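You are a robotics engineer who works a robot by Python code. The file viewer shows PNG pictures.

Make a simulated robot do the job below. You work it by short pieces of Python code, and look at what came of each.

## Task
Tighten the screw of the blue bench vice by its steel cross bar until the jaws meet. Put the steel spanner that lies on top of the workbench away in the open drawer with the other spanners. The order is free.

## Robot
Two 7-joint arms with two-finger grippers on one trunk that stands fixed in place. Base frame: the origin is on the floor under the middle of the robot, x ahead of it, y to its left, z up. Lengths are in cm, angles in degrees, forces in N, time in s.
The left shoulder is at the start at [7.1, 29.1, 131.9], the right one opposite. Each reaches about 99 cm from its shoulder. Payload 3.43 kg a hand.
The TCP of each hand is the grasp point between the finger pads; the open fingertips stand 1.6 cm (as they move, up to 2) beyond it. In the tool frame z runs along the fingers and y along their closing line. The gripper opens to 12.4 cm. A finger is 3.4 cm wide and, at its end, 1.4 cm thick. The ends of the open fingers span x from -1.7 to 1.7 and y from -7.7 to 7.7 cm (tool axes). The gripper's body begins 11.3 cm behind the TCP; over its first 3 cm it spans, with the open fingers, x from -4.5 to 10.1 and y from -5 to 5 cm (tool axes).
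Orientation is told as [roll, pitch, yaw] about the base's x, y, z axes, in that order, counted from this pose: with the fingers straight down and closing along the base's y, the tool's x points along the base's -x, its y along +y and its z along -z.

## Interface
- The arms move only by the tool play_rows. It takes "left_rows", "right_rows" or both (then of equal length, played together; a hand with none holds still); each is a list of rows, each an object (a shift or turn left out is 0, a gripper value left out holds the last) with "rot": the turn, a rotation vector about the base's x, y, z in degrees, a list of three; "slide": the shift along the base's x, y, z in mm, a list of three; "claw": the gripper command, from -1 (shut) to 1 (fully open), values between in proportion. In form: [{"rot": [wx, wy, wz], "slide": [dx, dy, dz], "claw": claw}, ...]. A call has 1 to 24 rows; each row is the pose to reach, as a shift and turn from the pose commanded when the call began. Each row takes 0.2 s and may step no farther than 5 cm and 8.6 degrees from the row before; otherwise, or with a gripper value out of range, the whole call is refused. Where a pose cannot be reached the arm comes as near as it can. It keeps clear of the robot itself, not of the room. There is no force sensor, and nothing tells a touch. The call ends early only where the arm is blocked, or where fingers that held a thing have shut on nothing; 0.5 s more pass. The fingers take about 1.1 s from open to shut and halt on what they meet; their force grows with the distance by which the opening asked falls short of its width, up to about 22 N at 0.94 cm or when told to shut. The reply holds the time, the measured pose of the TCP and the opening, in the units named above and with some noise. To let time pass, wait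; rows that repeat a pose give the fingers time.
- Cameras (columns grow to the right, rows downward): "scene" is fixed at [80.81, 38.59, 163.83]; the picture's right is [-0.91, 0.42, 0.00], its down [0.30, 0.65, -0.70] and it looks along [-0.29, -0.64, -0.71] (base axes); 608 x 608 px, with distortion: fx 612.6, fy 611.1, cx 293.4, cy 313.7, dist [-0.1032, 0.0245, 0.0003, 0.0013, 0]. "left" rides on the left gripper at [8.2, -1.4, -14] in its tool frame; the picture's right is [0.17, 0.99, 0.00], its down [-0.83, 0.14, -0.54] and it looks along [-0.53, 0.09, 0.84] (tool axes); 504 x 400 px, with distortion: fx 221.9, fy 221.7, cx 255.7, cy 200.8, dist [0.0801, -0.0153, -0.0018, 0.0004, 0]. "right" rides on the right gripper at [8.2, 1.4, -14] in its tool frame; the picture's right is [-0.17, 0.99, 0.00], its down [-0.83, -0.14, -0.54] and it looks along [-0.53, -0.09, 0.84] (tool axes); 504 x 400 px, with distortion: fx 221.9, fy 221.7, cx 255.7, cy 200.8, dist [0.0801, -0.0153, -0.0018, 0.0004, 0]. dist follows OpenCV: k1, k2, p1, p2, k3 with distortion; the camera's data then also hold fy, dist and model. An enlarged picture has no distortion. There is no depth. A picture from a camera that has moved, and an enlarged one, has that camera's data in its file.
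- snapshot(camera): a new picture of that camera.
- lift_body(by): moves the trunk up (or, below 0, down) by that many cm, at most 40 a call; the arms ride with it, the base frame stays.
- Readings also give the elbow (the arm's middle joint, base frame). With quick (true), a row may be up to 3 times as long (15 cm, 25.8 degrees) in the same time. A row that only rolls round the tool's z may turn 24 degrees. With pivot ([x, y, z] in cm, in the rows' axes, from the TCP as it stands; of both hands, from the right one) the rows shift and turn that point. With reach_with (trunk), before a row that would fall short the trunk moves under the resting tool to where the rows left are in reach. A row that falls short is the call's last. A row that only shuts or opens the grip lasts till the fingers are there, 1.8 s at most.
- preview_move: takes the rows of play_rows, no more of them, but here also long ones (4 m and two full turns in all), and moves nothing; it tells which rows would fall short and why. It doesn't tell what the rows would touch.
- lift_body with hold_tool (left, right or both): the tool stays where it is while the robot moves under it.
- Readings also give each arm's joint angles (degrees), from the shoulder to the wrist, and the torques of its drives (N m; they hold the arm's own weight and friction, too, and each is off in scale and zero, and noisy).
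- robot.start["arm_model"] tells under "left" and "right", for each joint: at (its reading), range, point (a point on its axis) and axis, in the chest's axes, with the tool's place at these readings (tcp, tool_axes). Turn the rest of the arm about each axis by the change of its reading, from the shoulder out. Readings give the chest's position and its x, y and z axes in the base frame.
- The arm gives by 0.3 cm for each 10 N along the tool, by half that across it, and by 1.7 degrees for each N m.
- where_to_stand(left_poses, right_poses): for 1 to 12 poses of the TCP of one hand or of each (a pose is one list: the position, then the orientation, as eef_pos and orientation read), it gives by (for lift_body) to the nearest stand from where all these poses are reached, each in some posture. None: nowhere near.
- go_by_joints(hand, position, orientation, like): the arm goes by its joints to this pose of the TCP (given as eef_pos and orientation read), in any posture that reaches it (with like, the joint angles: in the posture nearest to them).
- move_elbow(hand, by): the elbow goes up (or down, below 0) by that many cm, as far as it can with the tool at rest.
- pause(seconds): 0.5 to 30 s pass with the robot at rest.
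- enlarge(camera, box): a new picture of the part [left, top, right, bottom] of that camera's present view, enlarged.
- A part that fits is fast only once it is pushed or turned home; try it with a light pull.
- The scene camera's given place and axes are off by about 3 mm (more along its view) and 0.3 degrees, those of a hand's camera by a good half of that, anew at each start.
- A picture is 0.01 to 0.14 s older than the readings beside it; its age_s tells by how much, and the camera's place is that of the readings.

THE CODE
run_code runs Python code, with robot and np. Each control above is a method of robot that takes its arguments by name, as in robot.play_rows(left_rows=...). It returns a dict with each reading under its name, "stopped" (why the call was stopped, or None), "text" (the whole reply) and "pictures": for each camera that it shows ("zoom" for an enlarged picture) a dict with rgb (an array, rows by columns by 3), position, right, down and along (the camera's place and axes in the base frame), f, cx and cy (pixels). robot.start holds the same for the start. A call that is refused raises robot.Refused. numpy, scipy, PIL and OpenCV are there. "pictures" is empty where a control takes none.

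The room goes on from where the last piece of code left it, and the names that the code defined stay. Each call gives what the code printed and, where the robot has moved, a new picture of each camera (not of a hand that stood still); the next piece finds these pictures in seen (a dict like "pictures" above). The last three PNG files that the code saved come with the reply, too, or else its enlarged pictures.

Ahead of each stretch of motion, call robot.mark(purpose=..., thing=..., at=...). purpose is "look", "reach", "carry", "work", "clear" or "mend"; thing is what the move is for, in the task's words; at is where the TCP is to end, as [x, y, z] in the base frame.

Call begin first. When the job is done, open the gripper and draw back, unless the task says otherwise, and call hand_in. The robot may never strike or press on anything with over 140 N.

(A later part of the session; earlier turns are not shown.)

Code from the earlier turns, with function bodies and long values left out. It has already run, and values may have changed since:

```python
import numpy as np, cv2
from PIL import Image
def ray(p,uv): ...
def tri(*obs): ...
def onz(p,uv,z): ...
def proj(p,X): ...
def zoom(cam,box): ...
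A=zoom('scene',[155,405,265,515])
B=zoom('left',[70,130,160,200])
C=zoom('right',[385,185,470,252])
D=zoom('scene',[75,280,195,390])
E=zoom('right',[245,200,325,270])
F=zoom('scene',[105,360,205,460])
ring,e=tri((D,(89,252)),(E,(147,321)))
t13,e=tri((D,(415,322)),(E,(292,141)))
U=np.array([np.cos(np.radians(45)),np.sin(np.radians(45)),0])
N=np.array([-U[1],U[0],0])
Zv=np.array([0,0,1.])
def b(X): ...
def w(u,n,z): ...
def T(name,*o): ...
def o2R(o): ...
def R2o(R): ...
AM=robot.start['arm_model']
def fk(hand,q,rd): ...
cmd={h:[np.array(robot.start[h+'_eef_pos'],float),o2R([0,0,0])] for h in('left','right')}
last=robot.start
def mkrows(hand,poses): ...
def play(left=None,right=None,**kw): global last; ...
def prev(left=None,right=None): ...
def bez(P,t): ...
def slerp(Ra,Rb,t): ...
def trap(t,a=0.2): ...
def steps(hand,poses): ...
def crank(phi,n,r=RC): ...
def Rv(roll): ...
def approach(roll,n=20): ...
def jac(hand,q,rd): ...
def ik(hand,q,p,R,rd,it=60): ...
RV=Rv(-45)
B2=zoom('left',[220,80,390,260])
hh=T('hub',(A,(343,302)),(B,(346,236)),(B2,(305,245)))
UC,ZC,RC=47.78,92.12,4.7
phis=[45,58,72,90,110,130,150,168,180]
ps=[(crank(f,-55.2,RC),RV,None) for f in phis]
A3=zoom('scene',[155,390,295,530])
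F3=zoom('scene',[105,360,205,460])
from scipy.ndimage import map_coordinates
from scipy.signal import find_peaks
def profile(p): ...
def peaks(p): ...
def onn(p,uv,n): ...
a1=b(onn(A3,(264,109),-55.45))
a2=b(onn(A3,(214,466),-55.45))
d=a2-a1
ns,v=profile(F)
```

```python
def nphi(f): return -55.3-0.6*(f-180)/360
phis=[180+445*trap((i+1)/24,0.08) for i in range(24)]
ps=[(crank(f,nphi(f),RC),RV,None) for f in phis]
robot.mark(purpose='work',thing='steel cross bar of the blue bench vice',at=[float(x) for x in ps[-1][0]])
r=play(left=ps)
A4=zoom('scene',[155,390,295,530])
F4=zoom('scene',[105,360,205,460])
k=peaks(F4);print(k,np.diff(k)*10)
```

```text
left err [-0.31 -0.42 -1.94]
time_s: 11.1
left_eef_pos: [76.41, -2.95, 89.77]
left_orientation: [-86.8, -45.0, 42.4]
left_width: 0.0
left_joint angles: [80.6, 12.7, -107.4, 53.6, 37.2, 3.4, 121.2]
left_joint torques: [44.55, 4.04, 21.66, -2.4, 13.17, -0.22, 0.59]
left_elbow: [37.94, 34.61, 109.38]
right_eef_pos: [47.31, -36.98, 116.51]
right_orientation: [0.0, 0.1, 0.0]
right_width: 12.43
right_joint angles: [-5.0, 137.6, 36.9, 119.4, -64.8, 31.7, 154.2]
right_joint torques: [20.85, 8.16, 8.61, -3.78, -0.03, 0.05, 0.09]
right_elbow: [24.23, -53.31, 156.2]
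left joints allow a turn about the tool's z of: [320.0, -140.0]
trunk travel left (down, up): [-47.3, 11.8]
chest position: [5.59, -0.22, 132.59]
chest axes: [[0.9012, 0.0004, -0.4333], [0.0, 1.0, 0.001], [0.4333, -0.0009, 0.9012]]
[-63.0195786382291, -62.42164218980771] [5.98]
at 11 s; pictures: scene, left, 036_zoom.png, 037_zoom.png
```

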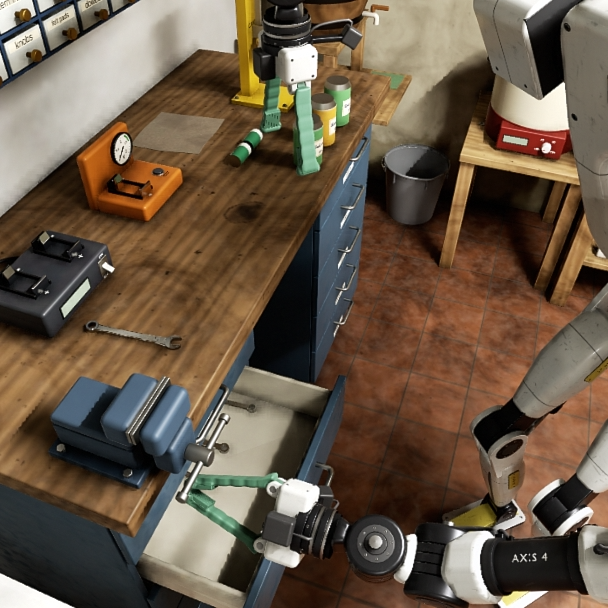

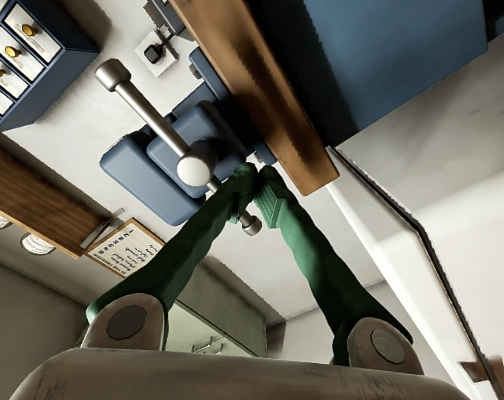

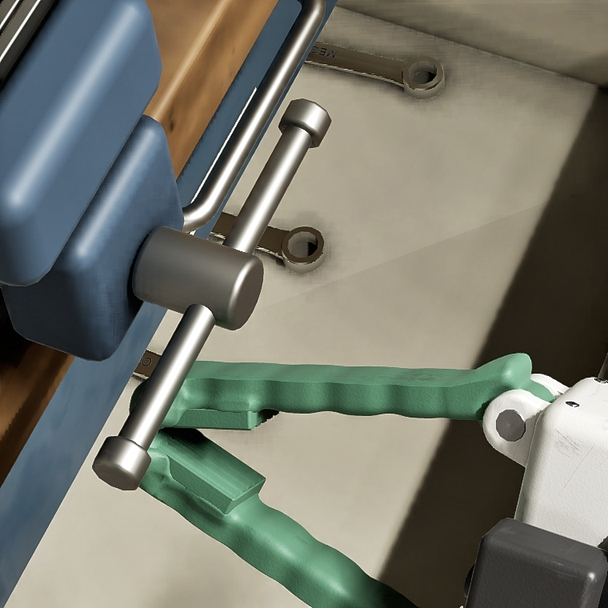

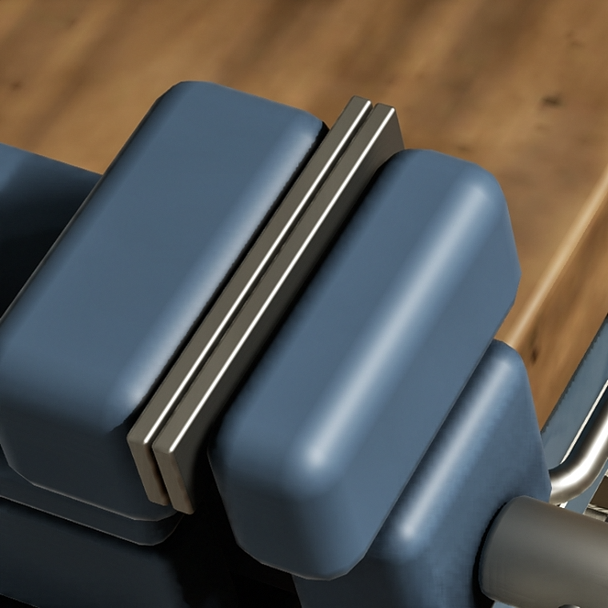

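```python
a1=b(onn(A4,(305,123),-56.2));a2=b(onn(A4,(121,463),-56.2));print(a1,a2,(a1+a2)/2)
d=a2-a1;print('bar phi',np.degrees(np.arctan2(-d[0],d[2]))%360)
a1=b(onn(A,(416,85),-55.3));a2=b(onn(A,(186,520),-55.3));d=a2-a1;print('start',np.degrees(np.arctan2(-d[0],d[2]))%360)
p,R,Jm,ax=jac('left',last['left_joint angles'],last)
dt=np.array(last['left_joint torques'])-np.array([20,1.0,7.5,-0.6,2.1,0.3,0.3])
Ff=np.linalg.lstsq(Jm[:3].T/100,dt,rcond=None)[0];print('force',b(Ff),np.linalg.norm(Ff),Jm[:3].T/100@Ff,dt)
print(b(np.array(last['left_eef_pos'])),last['stopped'])
ns,v=profile(F4);print([(round(float(a),2),int(c)) for a,c in zip(ns[40:330:4],v[40:330:4])])
_=zoom('scene',[118,415,150,450])
_=zoom('right',[395,235,460,290])
_=zoom('left',[80,40,320,250])
```

```text
[ 40.99 -56.2   91.89] [ 54.14 -56.2   92.06] [ 47.57 -56.2   91.97]
bar phi 270.7309237433069
start 270.37910071737855
force [10.02  3.66 32.33] 34.04776850872184 [24.18  3.05 14.88 -1.7  10.92 -0.52 -0.  ] [24.55  3.04 14.16 -1.8  11.07 -0.52  0.29]
[ 51.94 -56.12  89.77] None
[(-63.6, 66), (-63.58, 42), (-63.56, 28), (-63.54, 15), (-63.52, 5), (-63.5, 1), (-63.48, 2), (-63.46, 22), (-63.44, 56), (-63.42, 71), (-63.4, 77), (-63.38, 85), (-63.36, 87), (-63.34, 87), (-63.32, 88), (-63.3, 88), (-63.28, 88), (-63.26, 88), (-63.24, 88), (-63.22, 88), (-63.2, 88), (-63.18, 88), (-63.16, 88), (-63.14, 88), (-63.12, 87), (-63.1, 86), (-63.08, 108), (-63.06, 167), (-63.04, 229), (-63.02, 251), (-63.0, 235), (-62.98, 170), (-62.96, 89), (-62.94, 44), (-62.92, 33), (-62.9, 28), (-62.88, 25), (-62.86, 41), (-62.84, 64), (-62.82, 72), (-62.8, 80), (-62.78, 89), (-62.76, 90), (-62.74, 90), (-62.72, 90), (-62.7, 90), (-62.68, 90), (-62.66, 90), (-62.64, 90), (-62.62, 90), (-62.6, 91), (-62.58, 90), (-62.56, 90), (-62.54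, 90), (-62.52, 89), (-62.5, 89), (-62.48, 116), (-62.46, 179), (-62.44, 236), (-62.42, 252), (-62.4, 232), (-62.38, 167), (-62.36, 89), (-62.34, 48), (-62.32, 43), (-62.3, 46), (-62.28, 46), (-62.26, 47), (-62.24, 47), (-62.22, 46), (-62.2, 46), (-62.18, 46), (-62.16, 46)]
at 11 s; pictures: 039_zoom.png, 040_zoom.png, 041_zoom.png
```

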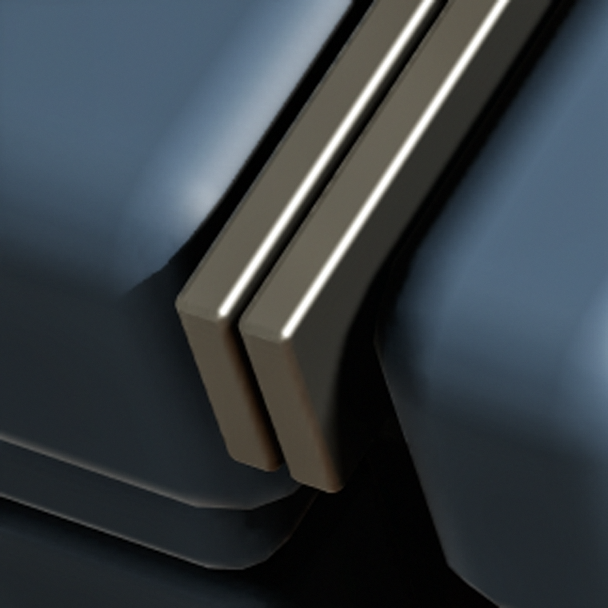

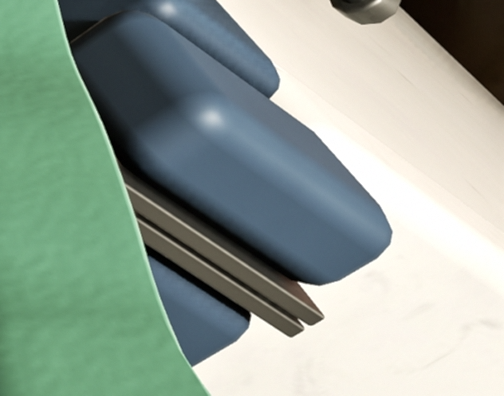

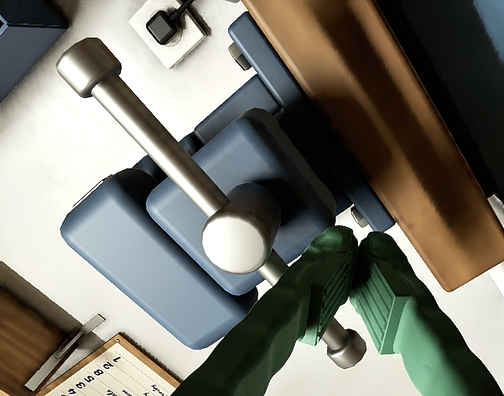

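```python
sp_dir=(t13-ring);sp_dir[2]=0;sp_dir/=np.linalg.norm(sp_dir);print(np.degrees(np.arctan2(sp_dir[1],sp_dir[0])))
GP=np.array([75.8,-34.7,90.5])
for yaw,yaw2 in((-39,45),(141,45),(141,225)):
    q=last['right_joint angles'];p0,Ra=cmd['right']
    way=[(p0,0),(GP+[0,0,8],yaw),(GP,yaw),(GP+[0,0,6],yaw),(w(25,-55.5,96),yaw2),(w(25,-55.5,75),yaw2),(w(25,-55.5,57.4),yaw2)]
    allp=[]
    for (pa,ya),(pb,yb) in zip(way[:-1],way[1:]):
        for t in np.linspace(0,1,11)[1:]:
            q,e,ax=ik('right',q,pa+(pb-pa)*t,o2R([0,0,ya+(yb-ya)*t]),last)
        print(yaw,yaw2,pb,q,round(e,2),'elbow',ax[3][0])
        allp.append((pb,o2R([0,0,yb]),None))
    prev(right=allp)
```

```text
140.96892890229395
-39 45 [ 75.8 -34.7  98.5] [-66.   147.    97.    38.87 -84.    -8.07 145.35] 24.64 elbow [ 41.4  -47.58 131.93]
-39 45 [ 75.8 -34.7  90.5] [-66.   147.    96.75  37.68 -84.    -7.37 144.56] 26.1 elbow [ 41.39 -47.58 130.74]
-39 45 [ 75.8 -34.7  96.5] [-66.   147.    98.49  38.24 -84.    -9.35 144.94] 24.83 elbow [ 41.39 -47.58 130.85]
-39 45 [ 56.92 -21.57  96.  ] [-64.38 147.    84.2   94.45 -84.    -0.54 110.43] 3.67 elbow [ 41.4  -47.59 131.32]
-39 45 [ 56.92 -21.57  75.  ] [-66.   147.    56.39  82.47 -52.31  -2.81 107.8 ] 14.92 elbow [ 41.05 -48.03 128.91]
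-39 45 [ 56.92 -21.57  57.4 ] [-66.   147.    40.69  69.76 -30.71  -1.74 110.08] 34.34 elbow [ 40.71 -48.51 128.27]
right hand would fall short: row 1, 2, 3, 4, 5, 6 (row 1: joint 2, 5 at its end (1 is at the shoulder); short by 11.9 cm and 13.0 degrees; another posture of the arm reaches the last pose; with reach_with the robot looks for a place from which the rows are in reach)
141 45 [ 75.8 -34.7  98.5] [-65.97 147.    96.59  38.99 -84.    -7.7  -34.55] 24.63 elbow [ 41.4  -47.58 131.94]
141 45 [ 75.8 -34.7  90.5] [-66.   147.    96.87  37.63 -84.    -7.47 -35.5 ] 26.12 elbow [ 41.39 -47.58 130.75]
141 45 [ 75.8 -34.7  96.5] [-66.   147.    98.65  38.18 -84.    -9.5  -35.12] 24.87 elbow [ 41.39 -47.58 130.86]
141 45 [ 56.92 -21.57  96.  ] [-64.38 147.    84.2   94.45 -84.    -0.54 110.43] 3.67 elbow [ 41.4  -47.59 131.32]
141 45 [ 56.92 -21.57  75.  ] [-66.   147.    56.39  82.47 -52.31  -2.81 107.8 ] 14.92 elbow [ 41.05 -48.03 128.91]
141 45 [ 56.92 -21.57  57.4 ] [-66.   147.    40.69  69.76 -30.71  -1.74 110.08] 34.34 elbow [ 40.71 -48.51 128.27]
right hand would fall short: row 1, 2, 3, 4, 5, 6 (row 1: joint 2, 5 at its end (1 is at the shoulder); short by 11.9 cm and 49.0 degrees; another posture of the arm reaches the last pose; with reach_with the robot looks for a place from which the rows are in reach)
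141 225 [ 75.8 -34.7  98.5] [-65.97 147.    96.59  38.99 -84.    -7.7  -34.55] 24.63 elbow [ 41.4  -47.58 131.94]
141 225 [ 75.8 -34.7  90.5] [-66.   147.    96.87  37.63 -84.    -7.47 -35.5 ] 26.12 elbow [ 41.39 -47.58 130.75]
141 225 [ 75.8 -34.7  96.5] [-66.   147.    98.65  38.18 -84.    -9.5  -35.12] 24.87 elbow [ 41.39 -47.58 130.86]
141 225 [ 56.92 -21.57  96.  ] [-64.38 147.    84.2   94.43 -84.    -0.54 -69.58] 3.68 elbow [ 41.4  -47.59 131.32]
141 225 [ 56.92 -21.57  75.  ] [-66.   147.    56.4   82.46 -52.32  -2.81 -72.2 ] 14.94 elbow [ 41.05 -48.03 128.91]
141 225 [ 56.92 -21.57  57.4 ] [-66.   147.    40.7   69.74 -30.72  -1.74 -69.92] 34.35 elbow [ 40.71 -48.51 128.27]
right hand would fall short: row 1, 2, 3, 4, 5, 6 (row 1: joint 2, 5 at its end (1 is at the shoulder); short by 11.9 cm and 49.0 degrees; another posture of the arm reaches the last pose; with reach_with the robot looks for a place from which the rows are in reach)
at 11 s; pictures: scene
```

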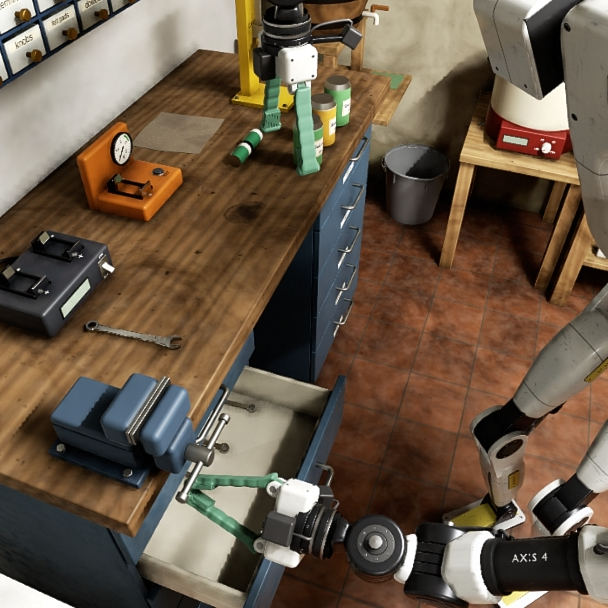

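```python
pa=crank(590,-55.9,RC)
pe=w(56,-38,100)
P=[pa,pa+w(0,7,-1),pe+w(-2,-5,-5),pe]
ps=[(crank(606,-56.0,RC),RV,None),(pa,RV,None)]+[(bez(P,trap((i+1)/8,0.25)),RV,None) for i in range(8)]
print(steps('left',ps))
robot.mark(purpose='clear',thing='steel cross bar of the blue bench vice',at=[float(x) for x in pe])
r=play(left=ps)
F5=zoom('scene',[105,360,205,460]);k=peaks(F5);print(k,np.diff(k)*10)
```

```text
[(1.6, 0.0), (1.3, 0.0), (0.9, 0.0), (2.6, 0.0), (3.5, 0.0), (3.7, 0.0), (3.9, 0.0), (4.0, 0.0), (2.9, 0.0), (0.9, 0.0)]
left err [-0.12 -0.09  0.07]
time_s: 13.4
left_eef_pos: [66.35, 12.64, 100.07]
left_orientation: [-89.7, -45.0, 44.9]
left_width: 0.0
left_joint angles: [89.5, 44.7, -114.5, 97.3, 42.4, -3.0, 111.9]
left_joint torques: [17.72, 5.83, 8.6, 0.15, 2.18, 0.63, 0.44]
left_elbow: [32.87, 53.97, 117.87]
right_eef_pos: [47.0, -36.99, 116.37]
right_orientation: [-0.1, 0.0, 0.0]
right_width: 12.43
right_joint angles: [-5.3, 137.6, 36.8, 119.4, -64.6, 31.5, 154.3]
right_joint torques: [20.86, 8.32, 8.66, -3.7, -0.07, 0.14, 0.05]
right_elbow: [24.79, -53.64, 156.07]
left joints allow a turn about the tool's z of: [290.0, -70.0]
trunk travel left (down, up): [-47.3, 11.8]
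chest position: [5.31, 0.07, 132.84]
chest axes: [[0.9027, 0.0, -0.4303], [0.0, 1.0, 0.0], [0.4303, 0.0, 0.9027]]
[-63.019571255954425, -62.42160818444168] [5.98]
at 13 s; pictures: scene, left, 047_zoom.png
```

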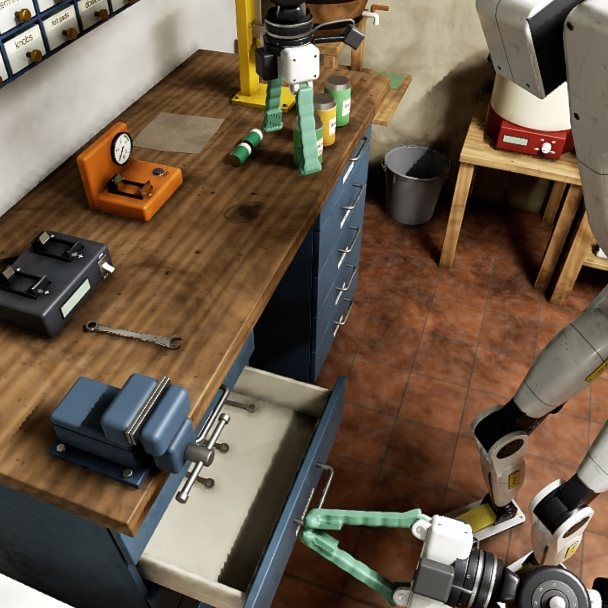

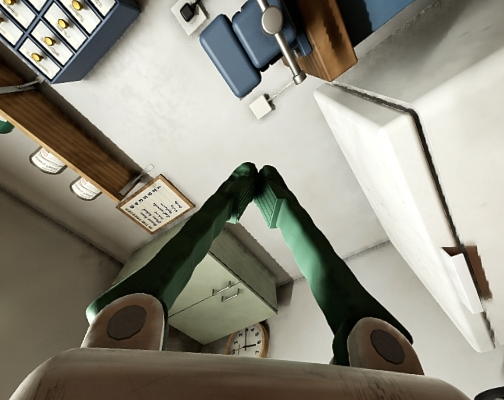

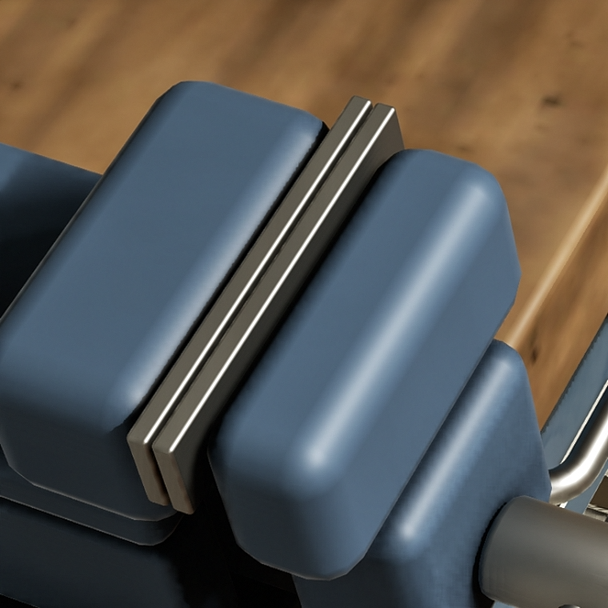

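```python
rng=np.random.default_rng(0);rg=np.array(AM['right']['range'])
def gik(p,R,rd,n=12):
    out=[]
    for i in range(n):
        q0=np.array([rng.uniform(60,150),rng.uniform(0,50),rng.uniform(-120,120),40,rng.uniform(-70,70),rng.uniform(-80,80),rng.uniform(-150,150)])
        q,e,ax=ik('right',q0,p,R,rd,80)
        out.append((e,q,ax[3][0]))
    return sorted(out,key=lambda x:x[0])
for name,p,yaw in(('grasp',GP,-39),('grasp',GP,141),('drawer',w(25,-55.5,57.4),45)):
    print(name,yaw)
    for e,q,el in gik(p,o2R([0,0,yaw]),last)[:7]:print(round(e,2),q.round(),el)
for q4 in(2,10,20,30,40):
    p,R,ax=fk('right',[90,0,0,q4,0,0,0],last);print(q4,np.linalg.norm(ax[5][0]-ax[1][0]),np.linalg.norm(p-ax[5][0]))
```

```text
grasp -39
0.0 [102.  10. -14.   2. -55. -70.  86.] [ 44.83 -34.9  126.17]
0.0 [ 92.  10.   0.  20. -54. -86.  84.] [ 43.22 -35.69 120.05]
0.0 [ 91.   9.   3.  24. -53. -88.  82.] [ 42.88 -35.45 118.93]
0.0 [ 87.   1.  -3.  31.  45. -94.  -6.] [ 42.5  -29.29 116.54]
0.0 [102.  -1.  17.   2.  55. -70. -17.] [ 45.28 -29.43 126.16]
0.0 [ 87.   1.  -2.  31.  46. -93.  -6.] [ 42.54 -29.26 116.63]
2.06 [ 113.    5. -147.   21.  -54.   52.  165.] [ 45.41 -30.59 127.36]
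grasp 141
0.0 [102.  -1.  16.   2.  55. -70. 163.] [ 45.28 -29.43 126.16]
0.0 [ 91.  -1.   1.  24.  52. -89. 168.] [ 43.35 -28.64 118.67]
0.0 [  83.    6.    8.   38.  -32.  -97. -118.] [ 41.12 -33.34 114.22]
0.0 [ 88.   0.  -2.  29.  48. -92. 172.] [ 42.77 -29.07 117.18]
0.0 [102.  -1.  16.   2.  55. -70. 163.] [ 45.28 -29.43 126.16]
2.13 [ 113.    5. -147.   21.  -54.   52.  -15.] [ 45.41 -30.58 127.36]
2.13 [ 113.    5. -147.   21.  -54.   52.  -15.] [ 45.41 -30.59 127.36]
drawer 45
0.0 [  81.  -18.  115.   33.   42.    8. -161.] [ 37.14 -19.87 109.5 ]
0.0 [ 50.  -8.  -1.  42.  17. -66. -56.] [ 25.8  -23.61  98.63]
0.0 [ 72.   6. -71.  24. -52. -25.  47.] [ 35.64 -30.11 105.98]
0.0 [ 74.   6. -80.  24. -52. -19.  53.] [ 36.18 -29.6  106.57]
0.0 [  84.    4. -130.   34.  -40.   10.   92.] [ 38.83 -28.92 109.96]
0.0 [  84.  -17.  129.   36.   36.   13. -172.] [ 38.01 -19.96 110.68]
0.0 [ 88. -15. 147.  41.  24.  19. 172.] [ 39.26 -20.8  112.24]
2 74.09102760948187 24.50227984348221
10 74.26907597688056 24.502279843482338
20 73.98367803855324 24.50227984348246
30 73.13612026670079 24.5022798434826
40 71.73288493081901 24.502279843482643
at 13 s; pictures: none, as the robot has not moved
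```

```python
from scipy.optimize import least_squares
def rod(a,t):
    K=np.array([[0,-a[2],a[1]],[a[2],0,-a[0]],[-a[1],a[0],0]]);return np.eye(3)+np.sin(t)*K+(1-np.cos(t))*K@K
def fk(hand,q,rd):
    m=AM[hand];Rm=np.array(rd['chest axes']).T;t=np.array(rd['chest position'],float);pts=[]
    for i in range(7):
        a=np.array(m['axis'][i]);a=a/np.linalg.norm(a);p=np.array(m['point'][i])
        pts.append((Rm@p+t,Rm@a))
        Ri=rod(a,np.radians(q[i]-m['at'][i]));t=Rm@(p-Ri@p)+t;Rm=Rm@Ri
    return Rm@np.array(m['tcp'])+t,Rm@np.array(m['tool_axes']).T,pts
def ikb(q0,p,R,rd,wt=0.002,mar=2):
    lo,hi=rg[:,0]+mar,rg[:,1]-mar;q0=np.clip(np.array(q0,float),lo+1e-3,hi-1e-3)
    def f(q):
        pc,Rc,_=fk('right',q,rd);return np.r_[pc-p,(Rc-R).ravel()*14,wt*(q-q0)]
    s=least_squares(f,q0,bounds=(lo,hi),max_nfev=60);return s.x,np.linalg.norm(s.fun[:12])
qn=np.array(last['right_joint angles']);pn=np.array(last['right_eef_pos'])
def lin(q,pe):
    P=np.array([fk('right',qn+(q-qn)*t,last)[0] for t in np.linspace(0,1,21)])
    d=pe-pn;s=np.clip((P-pn)@d/(d@d),0,1)
    return np.linalg.norm(P-pn-s[:,None]*d,axis=1).max(),P[:,2].min(),P[10]
PG=GP+[0,0,11]
for yaw in(-39,141):
    for seed in([90,3,0,45,0,-100,35],[90,10,-20,45,-30,-100,60],[95,20,-50,45,-60,-90,90],[90,-10,30,45,30,-100,0],[130,10,-145,45,-40,60,170],[125,20,-120,45,-65,60,170],[130,-10,145,45,40,60,-150],[125,-15,120,45,65,60,-150],[95,-15,60,45,60,-90,0]):
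        s=list(seed)
        if yaw==141:s[6]=s[6]-180 if s[6]>0 else s[6]+180
        q,e=ikb(s,PG,o2R([0,0,yaw]),last)
        print(yaw,q.round(),round(e,2),lin(q,PG))
```

```text
-39 [  85.    4.    2.   53.    0. -112.   34.] 0.0 (np.float64(55.44984714351656), np.float64(97.70857141554463), array([ 63.07, -87.96, 129.6 ]))
-39 [  87.    3.   12.   50.  -24. -113.   53.] 0.0 (np.float64(54.53501401206938), np.float64(97.26468960643113), array([ 61.36, -88.08, 127.7 ]))
-39 [109.  11.  -5.   4. -71. -84.  99.] 0.0 (np.float64(54.37082545432959), np.float64(93.46229143647888), array([ 56.62, -90.72, 116.15]))
-39 [  87.    6.   -8.   50.   26. -113.   14.] 0.0 (np.float64(57.9101874646393), np.float64(97.72230873157096), array([ 63.5 , -89.87, 131.55]))
-39 [ 123.    6. -145.   26.  -68.   51.  155.] 0.08 (np.float64(31.991564152416093), np.float64(79.13669152505818), array([ 44.36, -49.29,  86.49]))
-39 [ 123.    6. -145.   26.  -68.   51.  155.] 0.08 (np.float64(32.050478422235784), np.float64(79.09313045890616), array([ 44.32, -49.31,  86.45]))
-39 [125.   2. 145.  29.  65.  52. -90.] 0.03 (np.float64(94.87039521663054), np.float64(82.895284731121), array([-16.89, -87.11, 165.42]))
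-39 [124.   2. 145.  29.  66.  52. -90.] 0.03 (np.float64(94.91149727791972), np.float64(82.86522057156672), array([-16.9 , -87.2 , 165.41]))
-39 [  92.    5.  -17.   40.   52. -113.   -9.] 0.01 (np.float64(62.230106909470635), np.float64(97.03121037979432), array([ 61.83, -94.69, 133.02]))
141 [  85.    4.    2.   53.    0. -112. -146.] 0.0 (np.float64(55.45716298982623), np.float64(97.70436247248108), array([ 63.08, -87.96, 129.6 ]))
141 [  87.    3.   12.   50.  -24. -113. -127.] 0.0 (np.float64(54.54074617400999), np.float64(97.25969314445716), array([ 61.36, -88.08, 127.7 ]))
141 [109.  11.  -5.   4. -71. -84. -81.] 0.0 (np.float64(54.401737407577116), np.float64(93.49473568389115), array([ 56.6 , -90.75, 116.25]))
141 [  92.    5.  -18.   39.   54. -113.  170.] 0.0 (np.float64(62.56225798268385), np.float64(96.92624233480082), array([ 61.63, -95.1 , 133.08]))
141 [ 123.    6. -145.   26.  -68.   51.  -25.] 0.09 (np.float64(31.99830931874855), np.float64(79.13166350657077), array([ 44.35, -49.3 ,  86.49]))
141 [ 123.    6. -145.   26.  -68.   51.  -25.] 0.09 (np.float64(32.05354328540865), np.float64(79.09083359702203), array([ 44.32, -49.32,  86.45]))
141 [125.   2. 145.  29.  65.  52.  90.] 0.04 (np.float64(94.90396693849038), np.float64(82.87142543669191), array([-16.89, -87.18, 165.42]))
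141 [124.   3. 145.  29.  66.  52.  90.] 0.04 (np.float64(94.94529037818205), np.float64(82.8412391064587), array([-16.89, -87.27, 165.4 ]))
141 [109.  -2.   6.   4.  71. -84. 149.] 0.0 (np.float64(75.52889021268268), np.float64(93.97806065150768), array([  51.24, -108.38,  140.66]))
at 13 s; pictures: none, as the robot has not moved
```

```python
def ws(ps): return robot.where_to_stand(right_poses=[[float(x) for x in p]+[0,0,y] for p,y in ps])['by']
print([ (x,ws([(np.array([x,-34.7,90.5]),-39)])) for x in(68,70,72,74,76,78,80,82,84,86,88,90,94)])
def fake(by,dx,pitch):
    c,s=np.cos(np.radians(pitch)),np.sin(np.radians(pitch))
    return {'chest position':[5.3+dx,0,132.8+by],'chest axes':[[c,0,-s],[0,1,0],[s,0,c]]}
for rd in(fake(-10,1,29),fake(-20,2,33)):
  for y1,y2 in((-39,45),(141,45)):
    q=[130,10,-135,45,-60,50,155 if y1<0 else -25]
    for p,y in((np.array([66,-35,108]),y1),(GP+[0,0,6],y1),(GP,y1),(w(25,-55.5,96),y2),(w(25,-55.5,75),y2),(w(25,-55.5,57.4),y2)):
        q,e=ikb(q,p,o2R([0,0,y]),rd);print(rd['chest position'][2],y,q.round(),round(e,2),b(fk('right',q,rd)[2][3][0]))
```

```text
[(68, -10.0), (70, -20.0), (72, -30.0), (74, -30.0), (76, -30.0), (78, -30.0), (80, None), (82, -30.0), (84, None), (86, None), (88, None), (90, None), (94, None)]
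122.80000000000001 -39 [ 156.   25. -134.   73.  -76.   39.  169.] 0.0 [ -3.61 -57.31 141.83]
122.80000000000001 -39 [ 135.    9. -145.   36.  -69.   51.  158.] 0.01 [  8.77 -55.72 129.81]
122.80000000000001 -39 [ 130.   10. -141.   36.  -65.   45.  161.] 0.0 [  8.56 -56.59 126.47]
122.80000000000001 45 [ 154.   21. -134.  104.  -54.   25.  123.] 0.0 [ -0.83 -56.68 141.01]
122.80000000000001 45 [ 130.   17. -140.   94.  -43.    8.  121.] 0.0 [  5.1  -58.92 126.79]
122.80000000000001 45 [ 108.    9. -144.   70.  -34.    7.  114.] 0.0 [  8.34 -55.58 112.25]
122.80000000000001 141 [ 156.   25. -134.   73.  -76.   39.  -11.] 0.0 [ -3.6  -57.31 141.83]
122.80000000000001 141 [ 135.    9. -145.   36.  -69.   51.  -22.] 0.01 [  8.8  -55.7  129.77]
122.80000000000001 141 [ 130.   10. -141.   36.  -65.   45.  -20.] 0.0 [  8.59 -56.57 126.43]
122.80000000000001 45 [ 142.   27. -114.  101.  -74.   18.  117.] 0.0 [ -2.1  -60.43 134.48]
122.80000000000001 45 [ 121.   24. -122.   91.  -59.    1.  113.] 0.0 [  1.76 -61.1  121.55]
122.80000000000001 45 [ 103.   15. -128.   67.  -45.    0.  103.] 0.0 [  5.23 -56.74 109.27]
112.80000000000001 -39 [ 168.   15. -145.   61.  -82.   56.  157.] 0.73 [ -0.08 -52.99 136.43]
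112.80000000000001 -39 [ 146.    7. -145.   32.  -82.   55.  147.] 0.58 [  9.38 -54.74 124.34]
112.80000000000001 -39 [ 141.    8. -141.   32.  -80.   50.  149.] 0.0 [  9.63 -55.82 120.99]
112.80000000000001 45 [ 164.   24. -124.  102.  -67.   33.  119.] 0.0 [ -3.46 -56.28 134.35]
112.80000000000001 45 [ 143.   23. -130.  102.  -55.   12.  122.] 0.0 [  1.65 -60.52 122.17]
112.80000000000001 45 [ 123.   17. -136.   87.  -44.    3.  116.] 0.0 [  5.83 -59.84 109.5 ]
112.80000000000001 141 [ 168.   15. -145.   61.  -82.   56.  -23.] 0.72 [ -0.08 -52.99 136.43]
112.80000000000001 141 [ 146.    7. -145.   32.  -82.   55.  -33.] 0.59 [  9.38 -54.74 124.33]
112.80000000000001 141 [ 141.    8. -141.   32.  -80.   50.  -31.] 0.0 [  9.66 -55.81 120.97]
112.80000000000001 45 [ 155.   28. -109.  100.  -82.   27.  115.] 0.0 [ -3.2  -59.31 129.61]
112.80000000000001 45 [ 135.   27. -116.  100.  -68.    7.  117.] 0.0 [ -0.06 -62.37 117.5 ]
112.80000000000001 45 [ 117.   22. -123.   85.  -54.   -3.  109.] 0.0 [  3.26 -60.89 106.14]
at 13 s; pictures: scene
```

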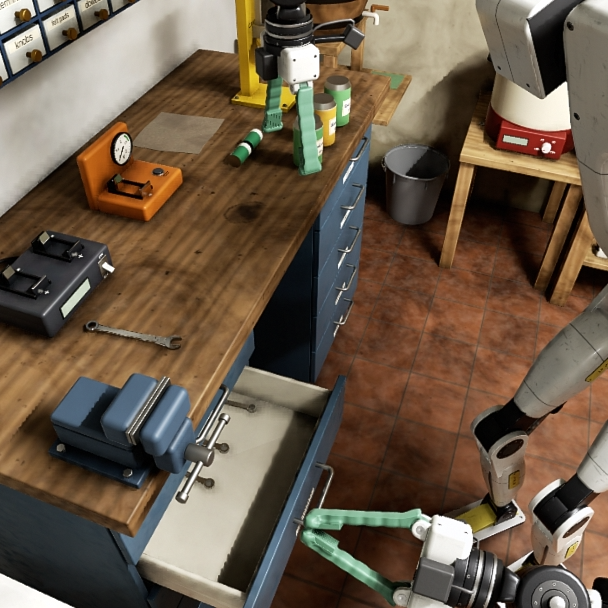

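```python
PH=np.array([71.,-34.7,111.])
q,e=ikb([140,14,-138,45,-72,48,160],PH,o2R([0,0,-39]),last,mar=4);print(q,e)
robot.mark(purpose='reach',thing='steel spanner on the workbench',at=[float(x) for x in PH])
try:
    r=robot.go_by_joints(hand='right',position=[float(x) for x in PH],orientation=[0,0,-39],like=[float(x) for x in q])
    last=r;print(r['text']);cmd['right']=[PH.copy(),o2R([0,0,-39])]
except robot.Refused as ex:print('refused',ex)
```

```text
[ 140.61   17.5  -136.05   54.96  -72.39   40.92  163.04] 0.000809406920299739
time_s: 22.1
left_eef_pos: [66.54, 12.58, 100.01]
left_orientation: [-89.8, -45.0, 45.0]
left_width: 0.0
left_joint angles: [89.6, 44.6, -114.4, 97.2, 42.4, -3.0, 112.0]
left_joint torques: [16.97, 5.77, 9.15, 0.52, 2.12, 0.61, 0.44]
left_elbow: [33.09, 53.87, 118.03]
right_eef_pos: [71.06, -34.64, 110.98]
right_orientation: [0.2, 0.3, -39.2]
right_width: 12.43
right_joint angles: [138.7, 18.0, -131.2, 51.9, -77.2, 38.1, 159.3]
right_joint torques: [35.19, -1.35, 5.6, -4.19, 0.0, 0.05, 0.03]
right_elbow: [42.39, -38.65, 144.72]
trunk travel left (down, up): [-47.3, 11.8]
chest position: [5.33, 0.08, 132.82]
chest axes: [[0.9025, 0.0, -0.4308], [0.0, 1.0, -0.0001], [0.4308, 0.0001, 0.9025]]
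at 22 s; pictures: scene, right
```

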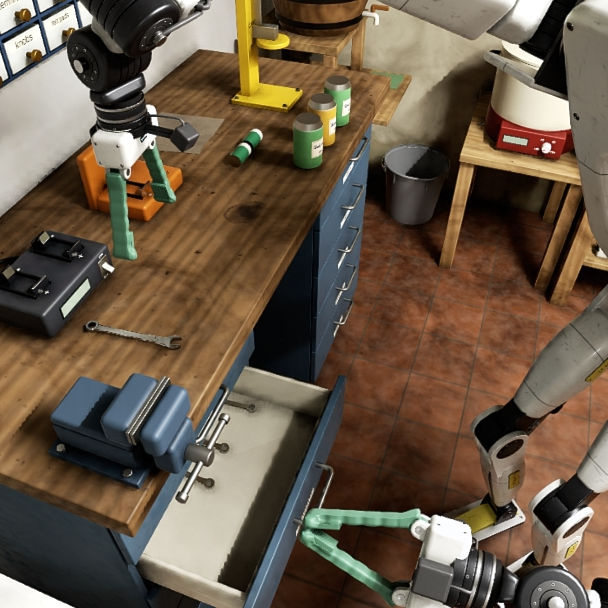

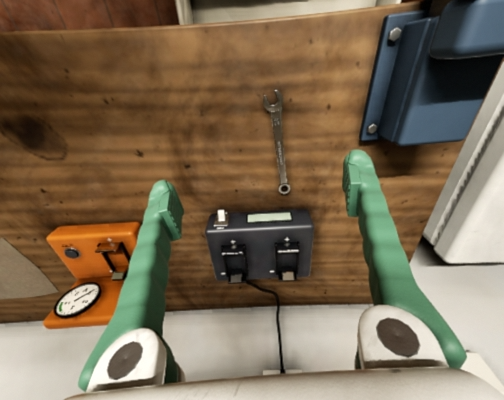

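```python
E2=zoom('right',[205,82,355,202]);R2=seen['right']
robot.mark(purpose='reach',thing='steel spanner on the workbench',at=[71,-34.7,100])
r=robot.lift_body(by=-11);last=r;print(r['text'])
cmd['right']=[np.array(r['right_eef_pos'],float),o2R([0,0,-39])]
cmd['left']=[np.array(r['left_eef_pos'],float),o2R(r['left_orientation'])]
c=proj(robot.snapshot(camera='right')['pictures']['right'],[76,-34.8,89]);print(c)
E3=zoom('right',[c[0]-115,c[1]-100,c[0]+115,c[1]+80])
```

```text
time_s: 23.9
left_eef_pos: [66.42, 12.72, 89.24]
left_orientation: [-89.9, -45.1, 45.0]
left_width: 0.0
left_joint angles: [55.4, 42.6, -51.0, 103.2, 3.6, 2.9, 89.0]
left_joint torques: [12.43, 9.25, 8.13, 3.91, 1.59, 0.94, 0.4]
left_elbow: [22.71, 53.24, 94.16]
right_eef_pos: [71.0, -34.71, 100.14]
right_orientation: [-0.2, 0.1, -39.2]
right_width: 12.43
right_joint angles: [144.5, 23.5, -119.5, 58.0, -83.9, 27.5, 159.8]
right_joint torques: [34.39, -1.31, 7.87, -2.52, 0.11, -0.08, 0.11]
right_elbow: [43.71, -41.95, 132.84]
trunk travel left (down, up): [-36.3, 22.8]
chest position: [7.44, 0.07, 122.01]
chest axes: [[0.8412, 0.0, -0.5407], [0.0, 1.0, 0.0], [0.5407, 0.0, 0.8412]]
[285.04 171.25]
at 24 s; pictures: scene, right, left, 065_zoom.png, 068_zoom.png
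```

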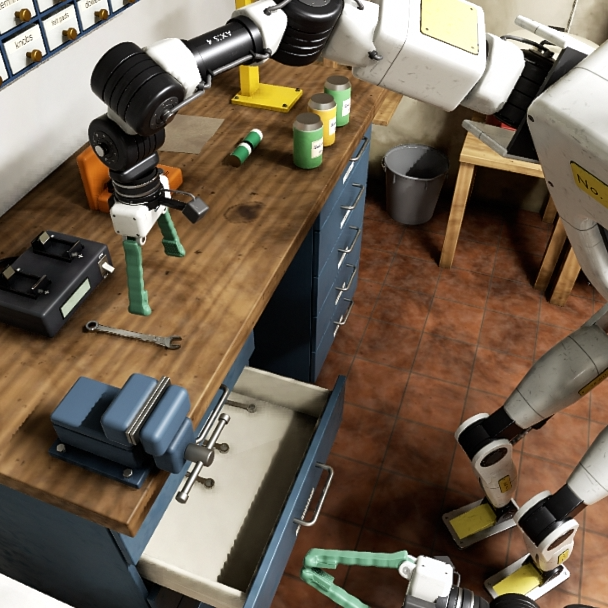

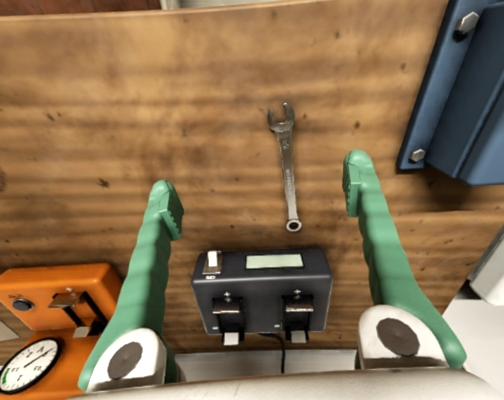

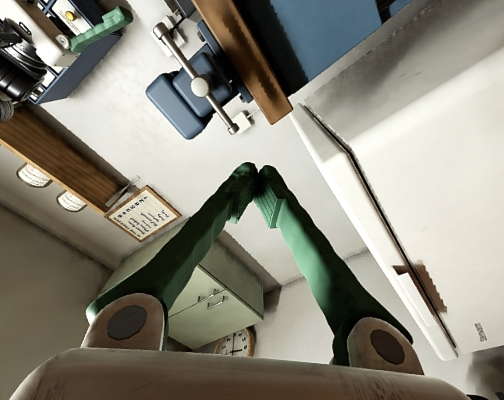

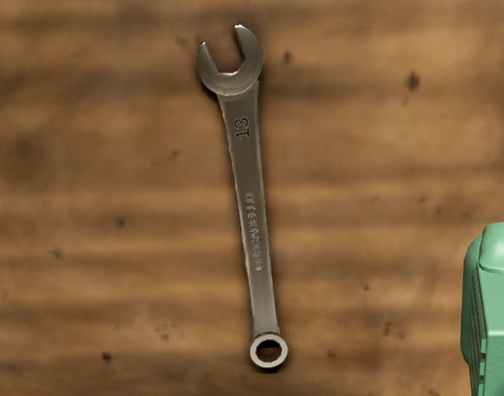

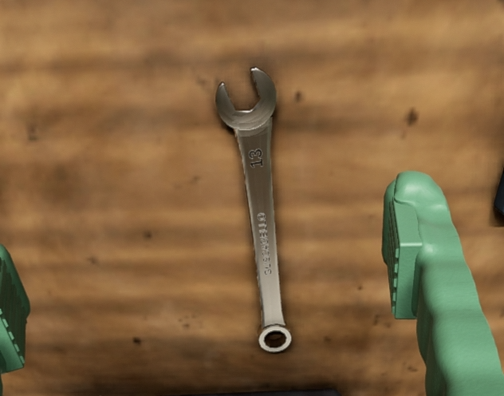

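```python
pts={'ring':[(D,(89,252)),(E,(147,321)),(E2,(268.5,351)),(E3,(275,339))],
'13':[(D,(415,322)),(E,(292,141)),(E2,(242,128)),(E3,(255,158))],
'kn a':[(D,(461,400)),(E,(373,113)),(E2,(287,57)),(E3,(298,96))],
'kn b':[(D,(395,181)),(E,(113,133)),(E2,(121,220)),(E3,(150,220))],
'kn c':[(D,(227,98)),(E,(22,226)),(E2,(106,356)),(E3,(163,340))]}
for k,o in pts.items():
    T(k+' all',*o);T(k+' hand',*o[1:])
R3=seen['right']
for uv in[(20,17),(150,12),(280,3)]:print('edge',b(onz(R3,uv,88.4)))
for uv in[(20,32),(190,26),(370,8)]:print('edge',b(onz(R2,uv,88.4)))
for uv in[(246,200),(273,198),(255,260),(277,258),(221,83),(254,68),(276,353)]:print(uv,onz(E3,uv,89.0))
RG=o2R([0,0,-39])
prev(right=[(GP+[0,0,4],RG,-.4),(GP,RG,None),(GP+[0,0,5],RG,None)])
_=zoom('right',[130,140,400,260])
```

```text
ring all [ 82.39 -39.77  89.62] bench [ 30.14 -86.38  89.62] [0.33, 0.2, 0.28, 0.21]
ring hand [ 83.05 -40.04  88.89] bench [ 30.41 -87.04  88.89] [0.09, 0.07, 0.06]
13 all [ 73.31 -32.43  89.14] bench [ 28.9  -74.77  89.14] [0.41, 0.13, 0.27, 0.24]
13 hand [ 73.71 -32.51  88.52] bench [ 29.13 -75.11  88.52] [0.1, 0.05, 0.06]
kn a all [ 72.83 -28.95  88.58] bench [ 31.03 -71.97  88.58] [0.39, 0.13, 0.23, 0.26]
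kn a hand [ 73.22 -28.96  87.95] bench [ 31.29 -72.25  87.95] [0.09, 0.06, 0.07]
kn b all [ 71.94 -39.57  88.51] bench [ 22.89 -78.85  88.51] [0.3, 0.28, 0.38, 0.55]
kn b hand [ 72.31 -39.77  87.78] bench [ 23.01 -79.26  87.78] [0.24, 0.27, 0.49]
kn c all [ 76.34 -44.83  89.76] bench [ 22.28 -85.68  89.76] [0.27, 0.78, 0.95, 1.12]
kn c hand [ 76.83 -45.16  89.01] bench [ 22.39 -86.25  89.01] [0.77, 1.07, 0.93]
edge [  6.41 -63.14  88.4 ]
edge [ 17.41 -63.13  88.4 ]
edge [ 28.53 -63.17  88.4 ]
edge [ -2.83 -63.02  88.4 ]
edge [ 18.25 -63.1   88.4 ]
edge [ 40.44 -63.02  88.4 ]
(246, 200) [ 74.89 -34.43  89.  ]
(273, 198) [ 75.9  -33.39  89.  ]
(255, 260) [ 77.91 -36.73  89.  ]
(277, 258) [ 78.77 -35.8   89.  ]
(221, 83) [ 69.8  -30.99  89.  ]
(254, 68) [ 70.5  -29.49  89.  ]
(276, 353) [ 83.96 -40.76  89.  ]
every row is in reach
at 24 s; pictures: scene, 071_zoom.png
```

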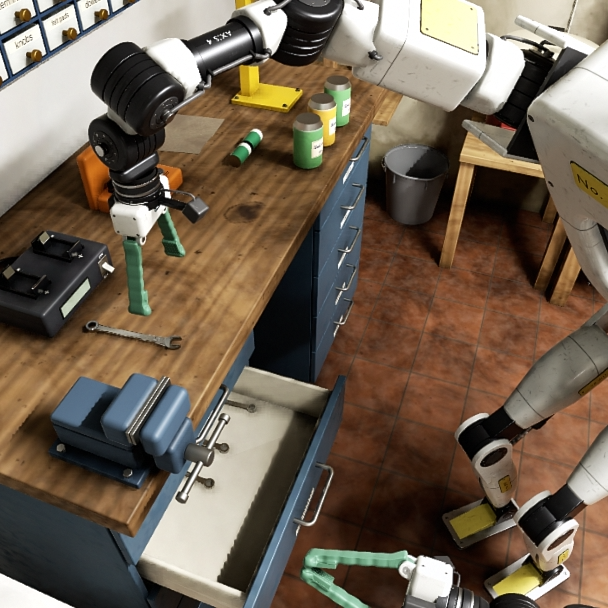

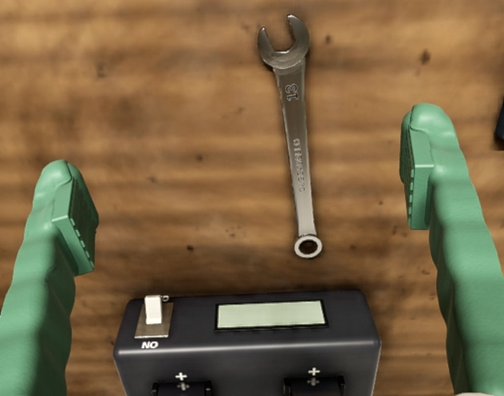

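```python
GX=np.array([76.3,-34.65,0])
p0=cmd['right'][0];pe=GX+[0,0,92.3]
P=[p0,p0+[3,0,-2],pe+[0,0,3],pe]
ps=[(bez(P,trap((i+1)/6,0.3)),RG,max(-0.4,1-0.4*(i+1))) for i in range(6)]
robot.mark(purpose='reach',thing='steel spanner on the workbench',at=[76.3,-34.65,90.0])
r=play(right=ps)
c=proj(r['pictures']['right'],[76,-34.6,88.5]) if r['pictures'] else np.array([262,190]);print(c)
E4=zoom('right',[c[0]-140,c[1]-130,c[0]+140,c[1]+90])
D4=zoom('scene',[75,270,195,390])
```

```text
right err [-0.11 -0.02 -0.34]
time_s: 25.6
left_eef_pos: [66.42, 12.6, 89.03]
left_orientation: [-89.9, -45.1, 45.0]
left_width: 0.0
left_joint angles: [55.4, 42.6, -51.1, 103.2, 3.7, 2.9, 89.0]
left_joint torques: [12.85, 9.48, 7.94, 4.13, 1.66, 0.93, 0.44]
left_elbow: [22.71, 53.24, 94.16]
right_eef_pos: [76.19, -34.67, 91.96]
right_orientation: [0.0, -0.3, -39.1]
right_width: 3.67
right_joint angles: [134.5, 11.6, -133.3, 35.3, -74.2, 39.5, 154.0]
right_joint torques: [38.28, -0.7, 3.75, -4.85, -0.06, 0.05, 0.02]
right_elbow: [46.84, -34.36, 126.43]
right joints allow a turn about the tool's z of: [30.0, -340.0]
trunk travel left (down, up): [-36.3, 22.8]
chest position: [7.47, 0.08, 121.97]
chest axes: [[0.8409, 0.0, -0.5412], [0.0, 1.0, -0.0001], [0.5412, 0.0001, 0.8409]]
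[262 190]
at 26 s; pictures: scene, right, 074_zoom.png, 075_zoom.png
```

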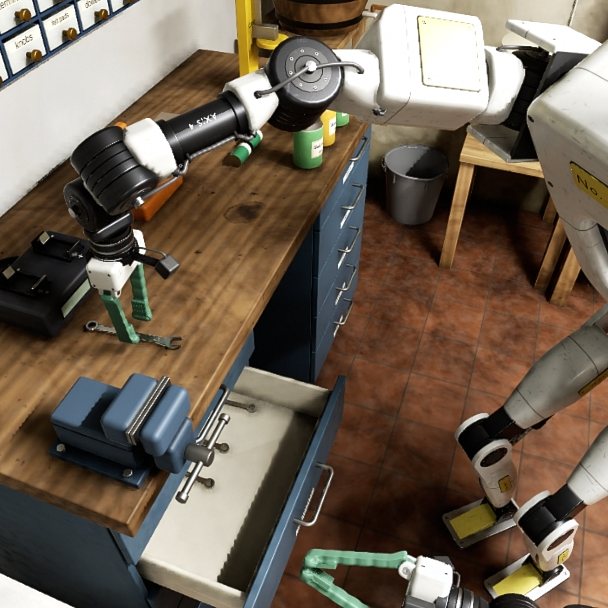

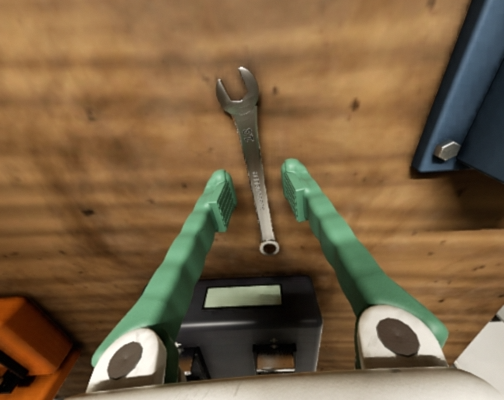

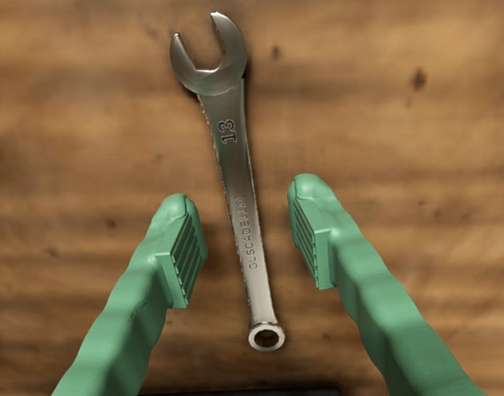

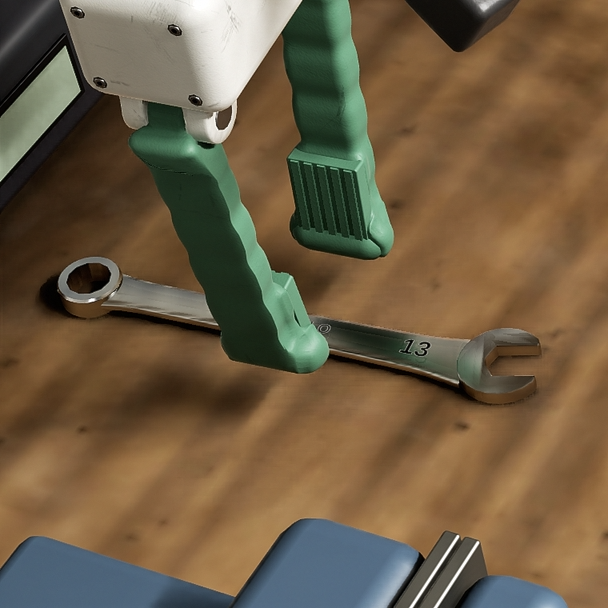

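```python
n4={'ring':((89,277),(266,337)),'13':((415,347),(227,131)),'kn a':((462,426),(275,52))}
for k,(a,c) in n4.items():
    T(k+' pair',(D4,a),(E4,c));T(k+' hand',*pts[k][1:],(E4,c))
T('kn big',(E,(447,194)),(E2,(412,80)),(E3,(411,117)),(E4,(418,79)))
T('pad corner cam side',(D4,(357,170)),(E4,(170,254)))
T('pad corner other',(D4,(289,158)),(E4,(187,305)))
T('bulb far',(D4,(375,238)),(E4,(181,211)))
T('bulb near',(D4,(306,350)),(E4,(306,192)))
tcp=np.array(last['right_eef_pos']);Rt=o2R(last['right_orientation'])
for nm,p in(('E4',E4),('D4',D4)):
    im=cv2.resize(p['rgb'].copy(),None,fx=2,fy=2,interpolation=cv2.INTER_CUBIC)
    for x in(-1,1):
        for y in(-2.55,2.55):
            X=tcp+Rt@np.array([x,y,1.25]);u=proj(p,X);rad=0.7*p['f']/((X-p['position'])@p['along'])
            cv2.circle(im,(int(u[0]*2),int(u[1]*2)),int(rad*2),(255,0,0),1)
    Image.fromarray(im).save(nm+'.png')
```

```text
ring pair [ 82.12 -39.17  90.16] bench [ 30.37 -85.77  90.16] [0.12, 0.12]
ring hand [ 82.99 -40.03  89.01] bench [ 30.38 -86.98  89.01] [0.12, 0.05, 0.06, 0.08]
13 pair [ 73.28 -32.3   89.36] bench [ 28.98 -74.65  89.36] [0.38, 0.38]
13 hand [ 73.72 -32.55  88.55] bench [ 29.11 -75.14  88.55] [0.14, 0.02, 0.03, 0.12]
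kn a pair [ 72.8  -28.97  88.54] bench [ 31.   -71.96  88.54] [0.4, 0.4]
kn a hand [ 73.24 -29.    87.94] bench [ 31.28 -72.29  87.94] [0.13, 0.05, 0.05, 0.11]
kn big [ 78.39 -25.86  87.85] bench [ 37.14 -73.71  87.85] [0.05, 0.09, 0.05, 0.09]
pad corner cam side [ 73.38 -34.47  95.89] bench [ 27.51 -76.27  95.89] [0.32, 0.32]
pad corner other [ 75.1  -35.82  95.87] bench [ 27.77 -78.43  95.87] [0.17, 0.17]
bulb far [ 73.42 -34.86  92.37] bench [ 27.26 -76.57  92.37] [0.41, 0.41]
bulb near [ 76.66 -31.43  91.79] bench [ 31.98 -76.43  91.79] [0.35, 0.35]
at 26 s; pictures: E4.png, D4.png
```

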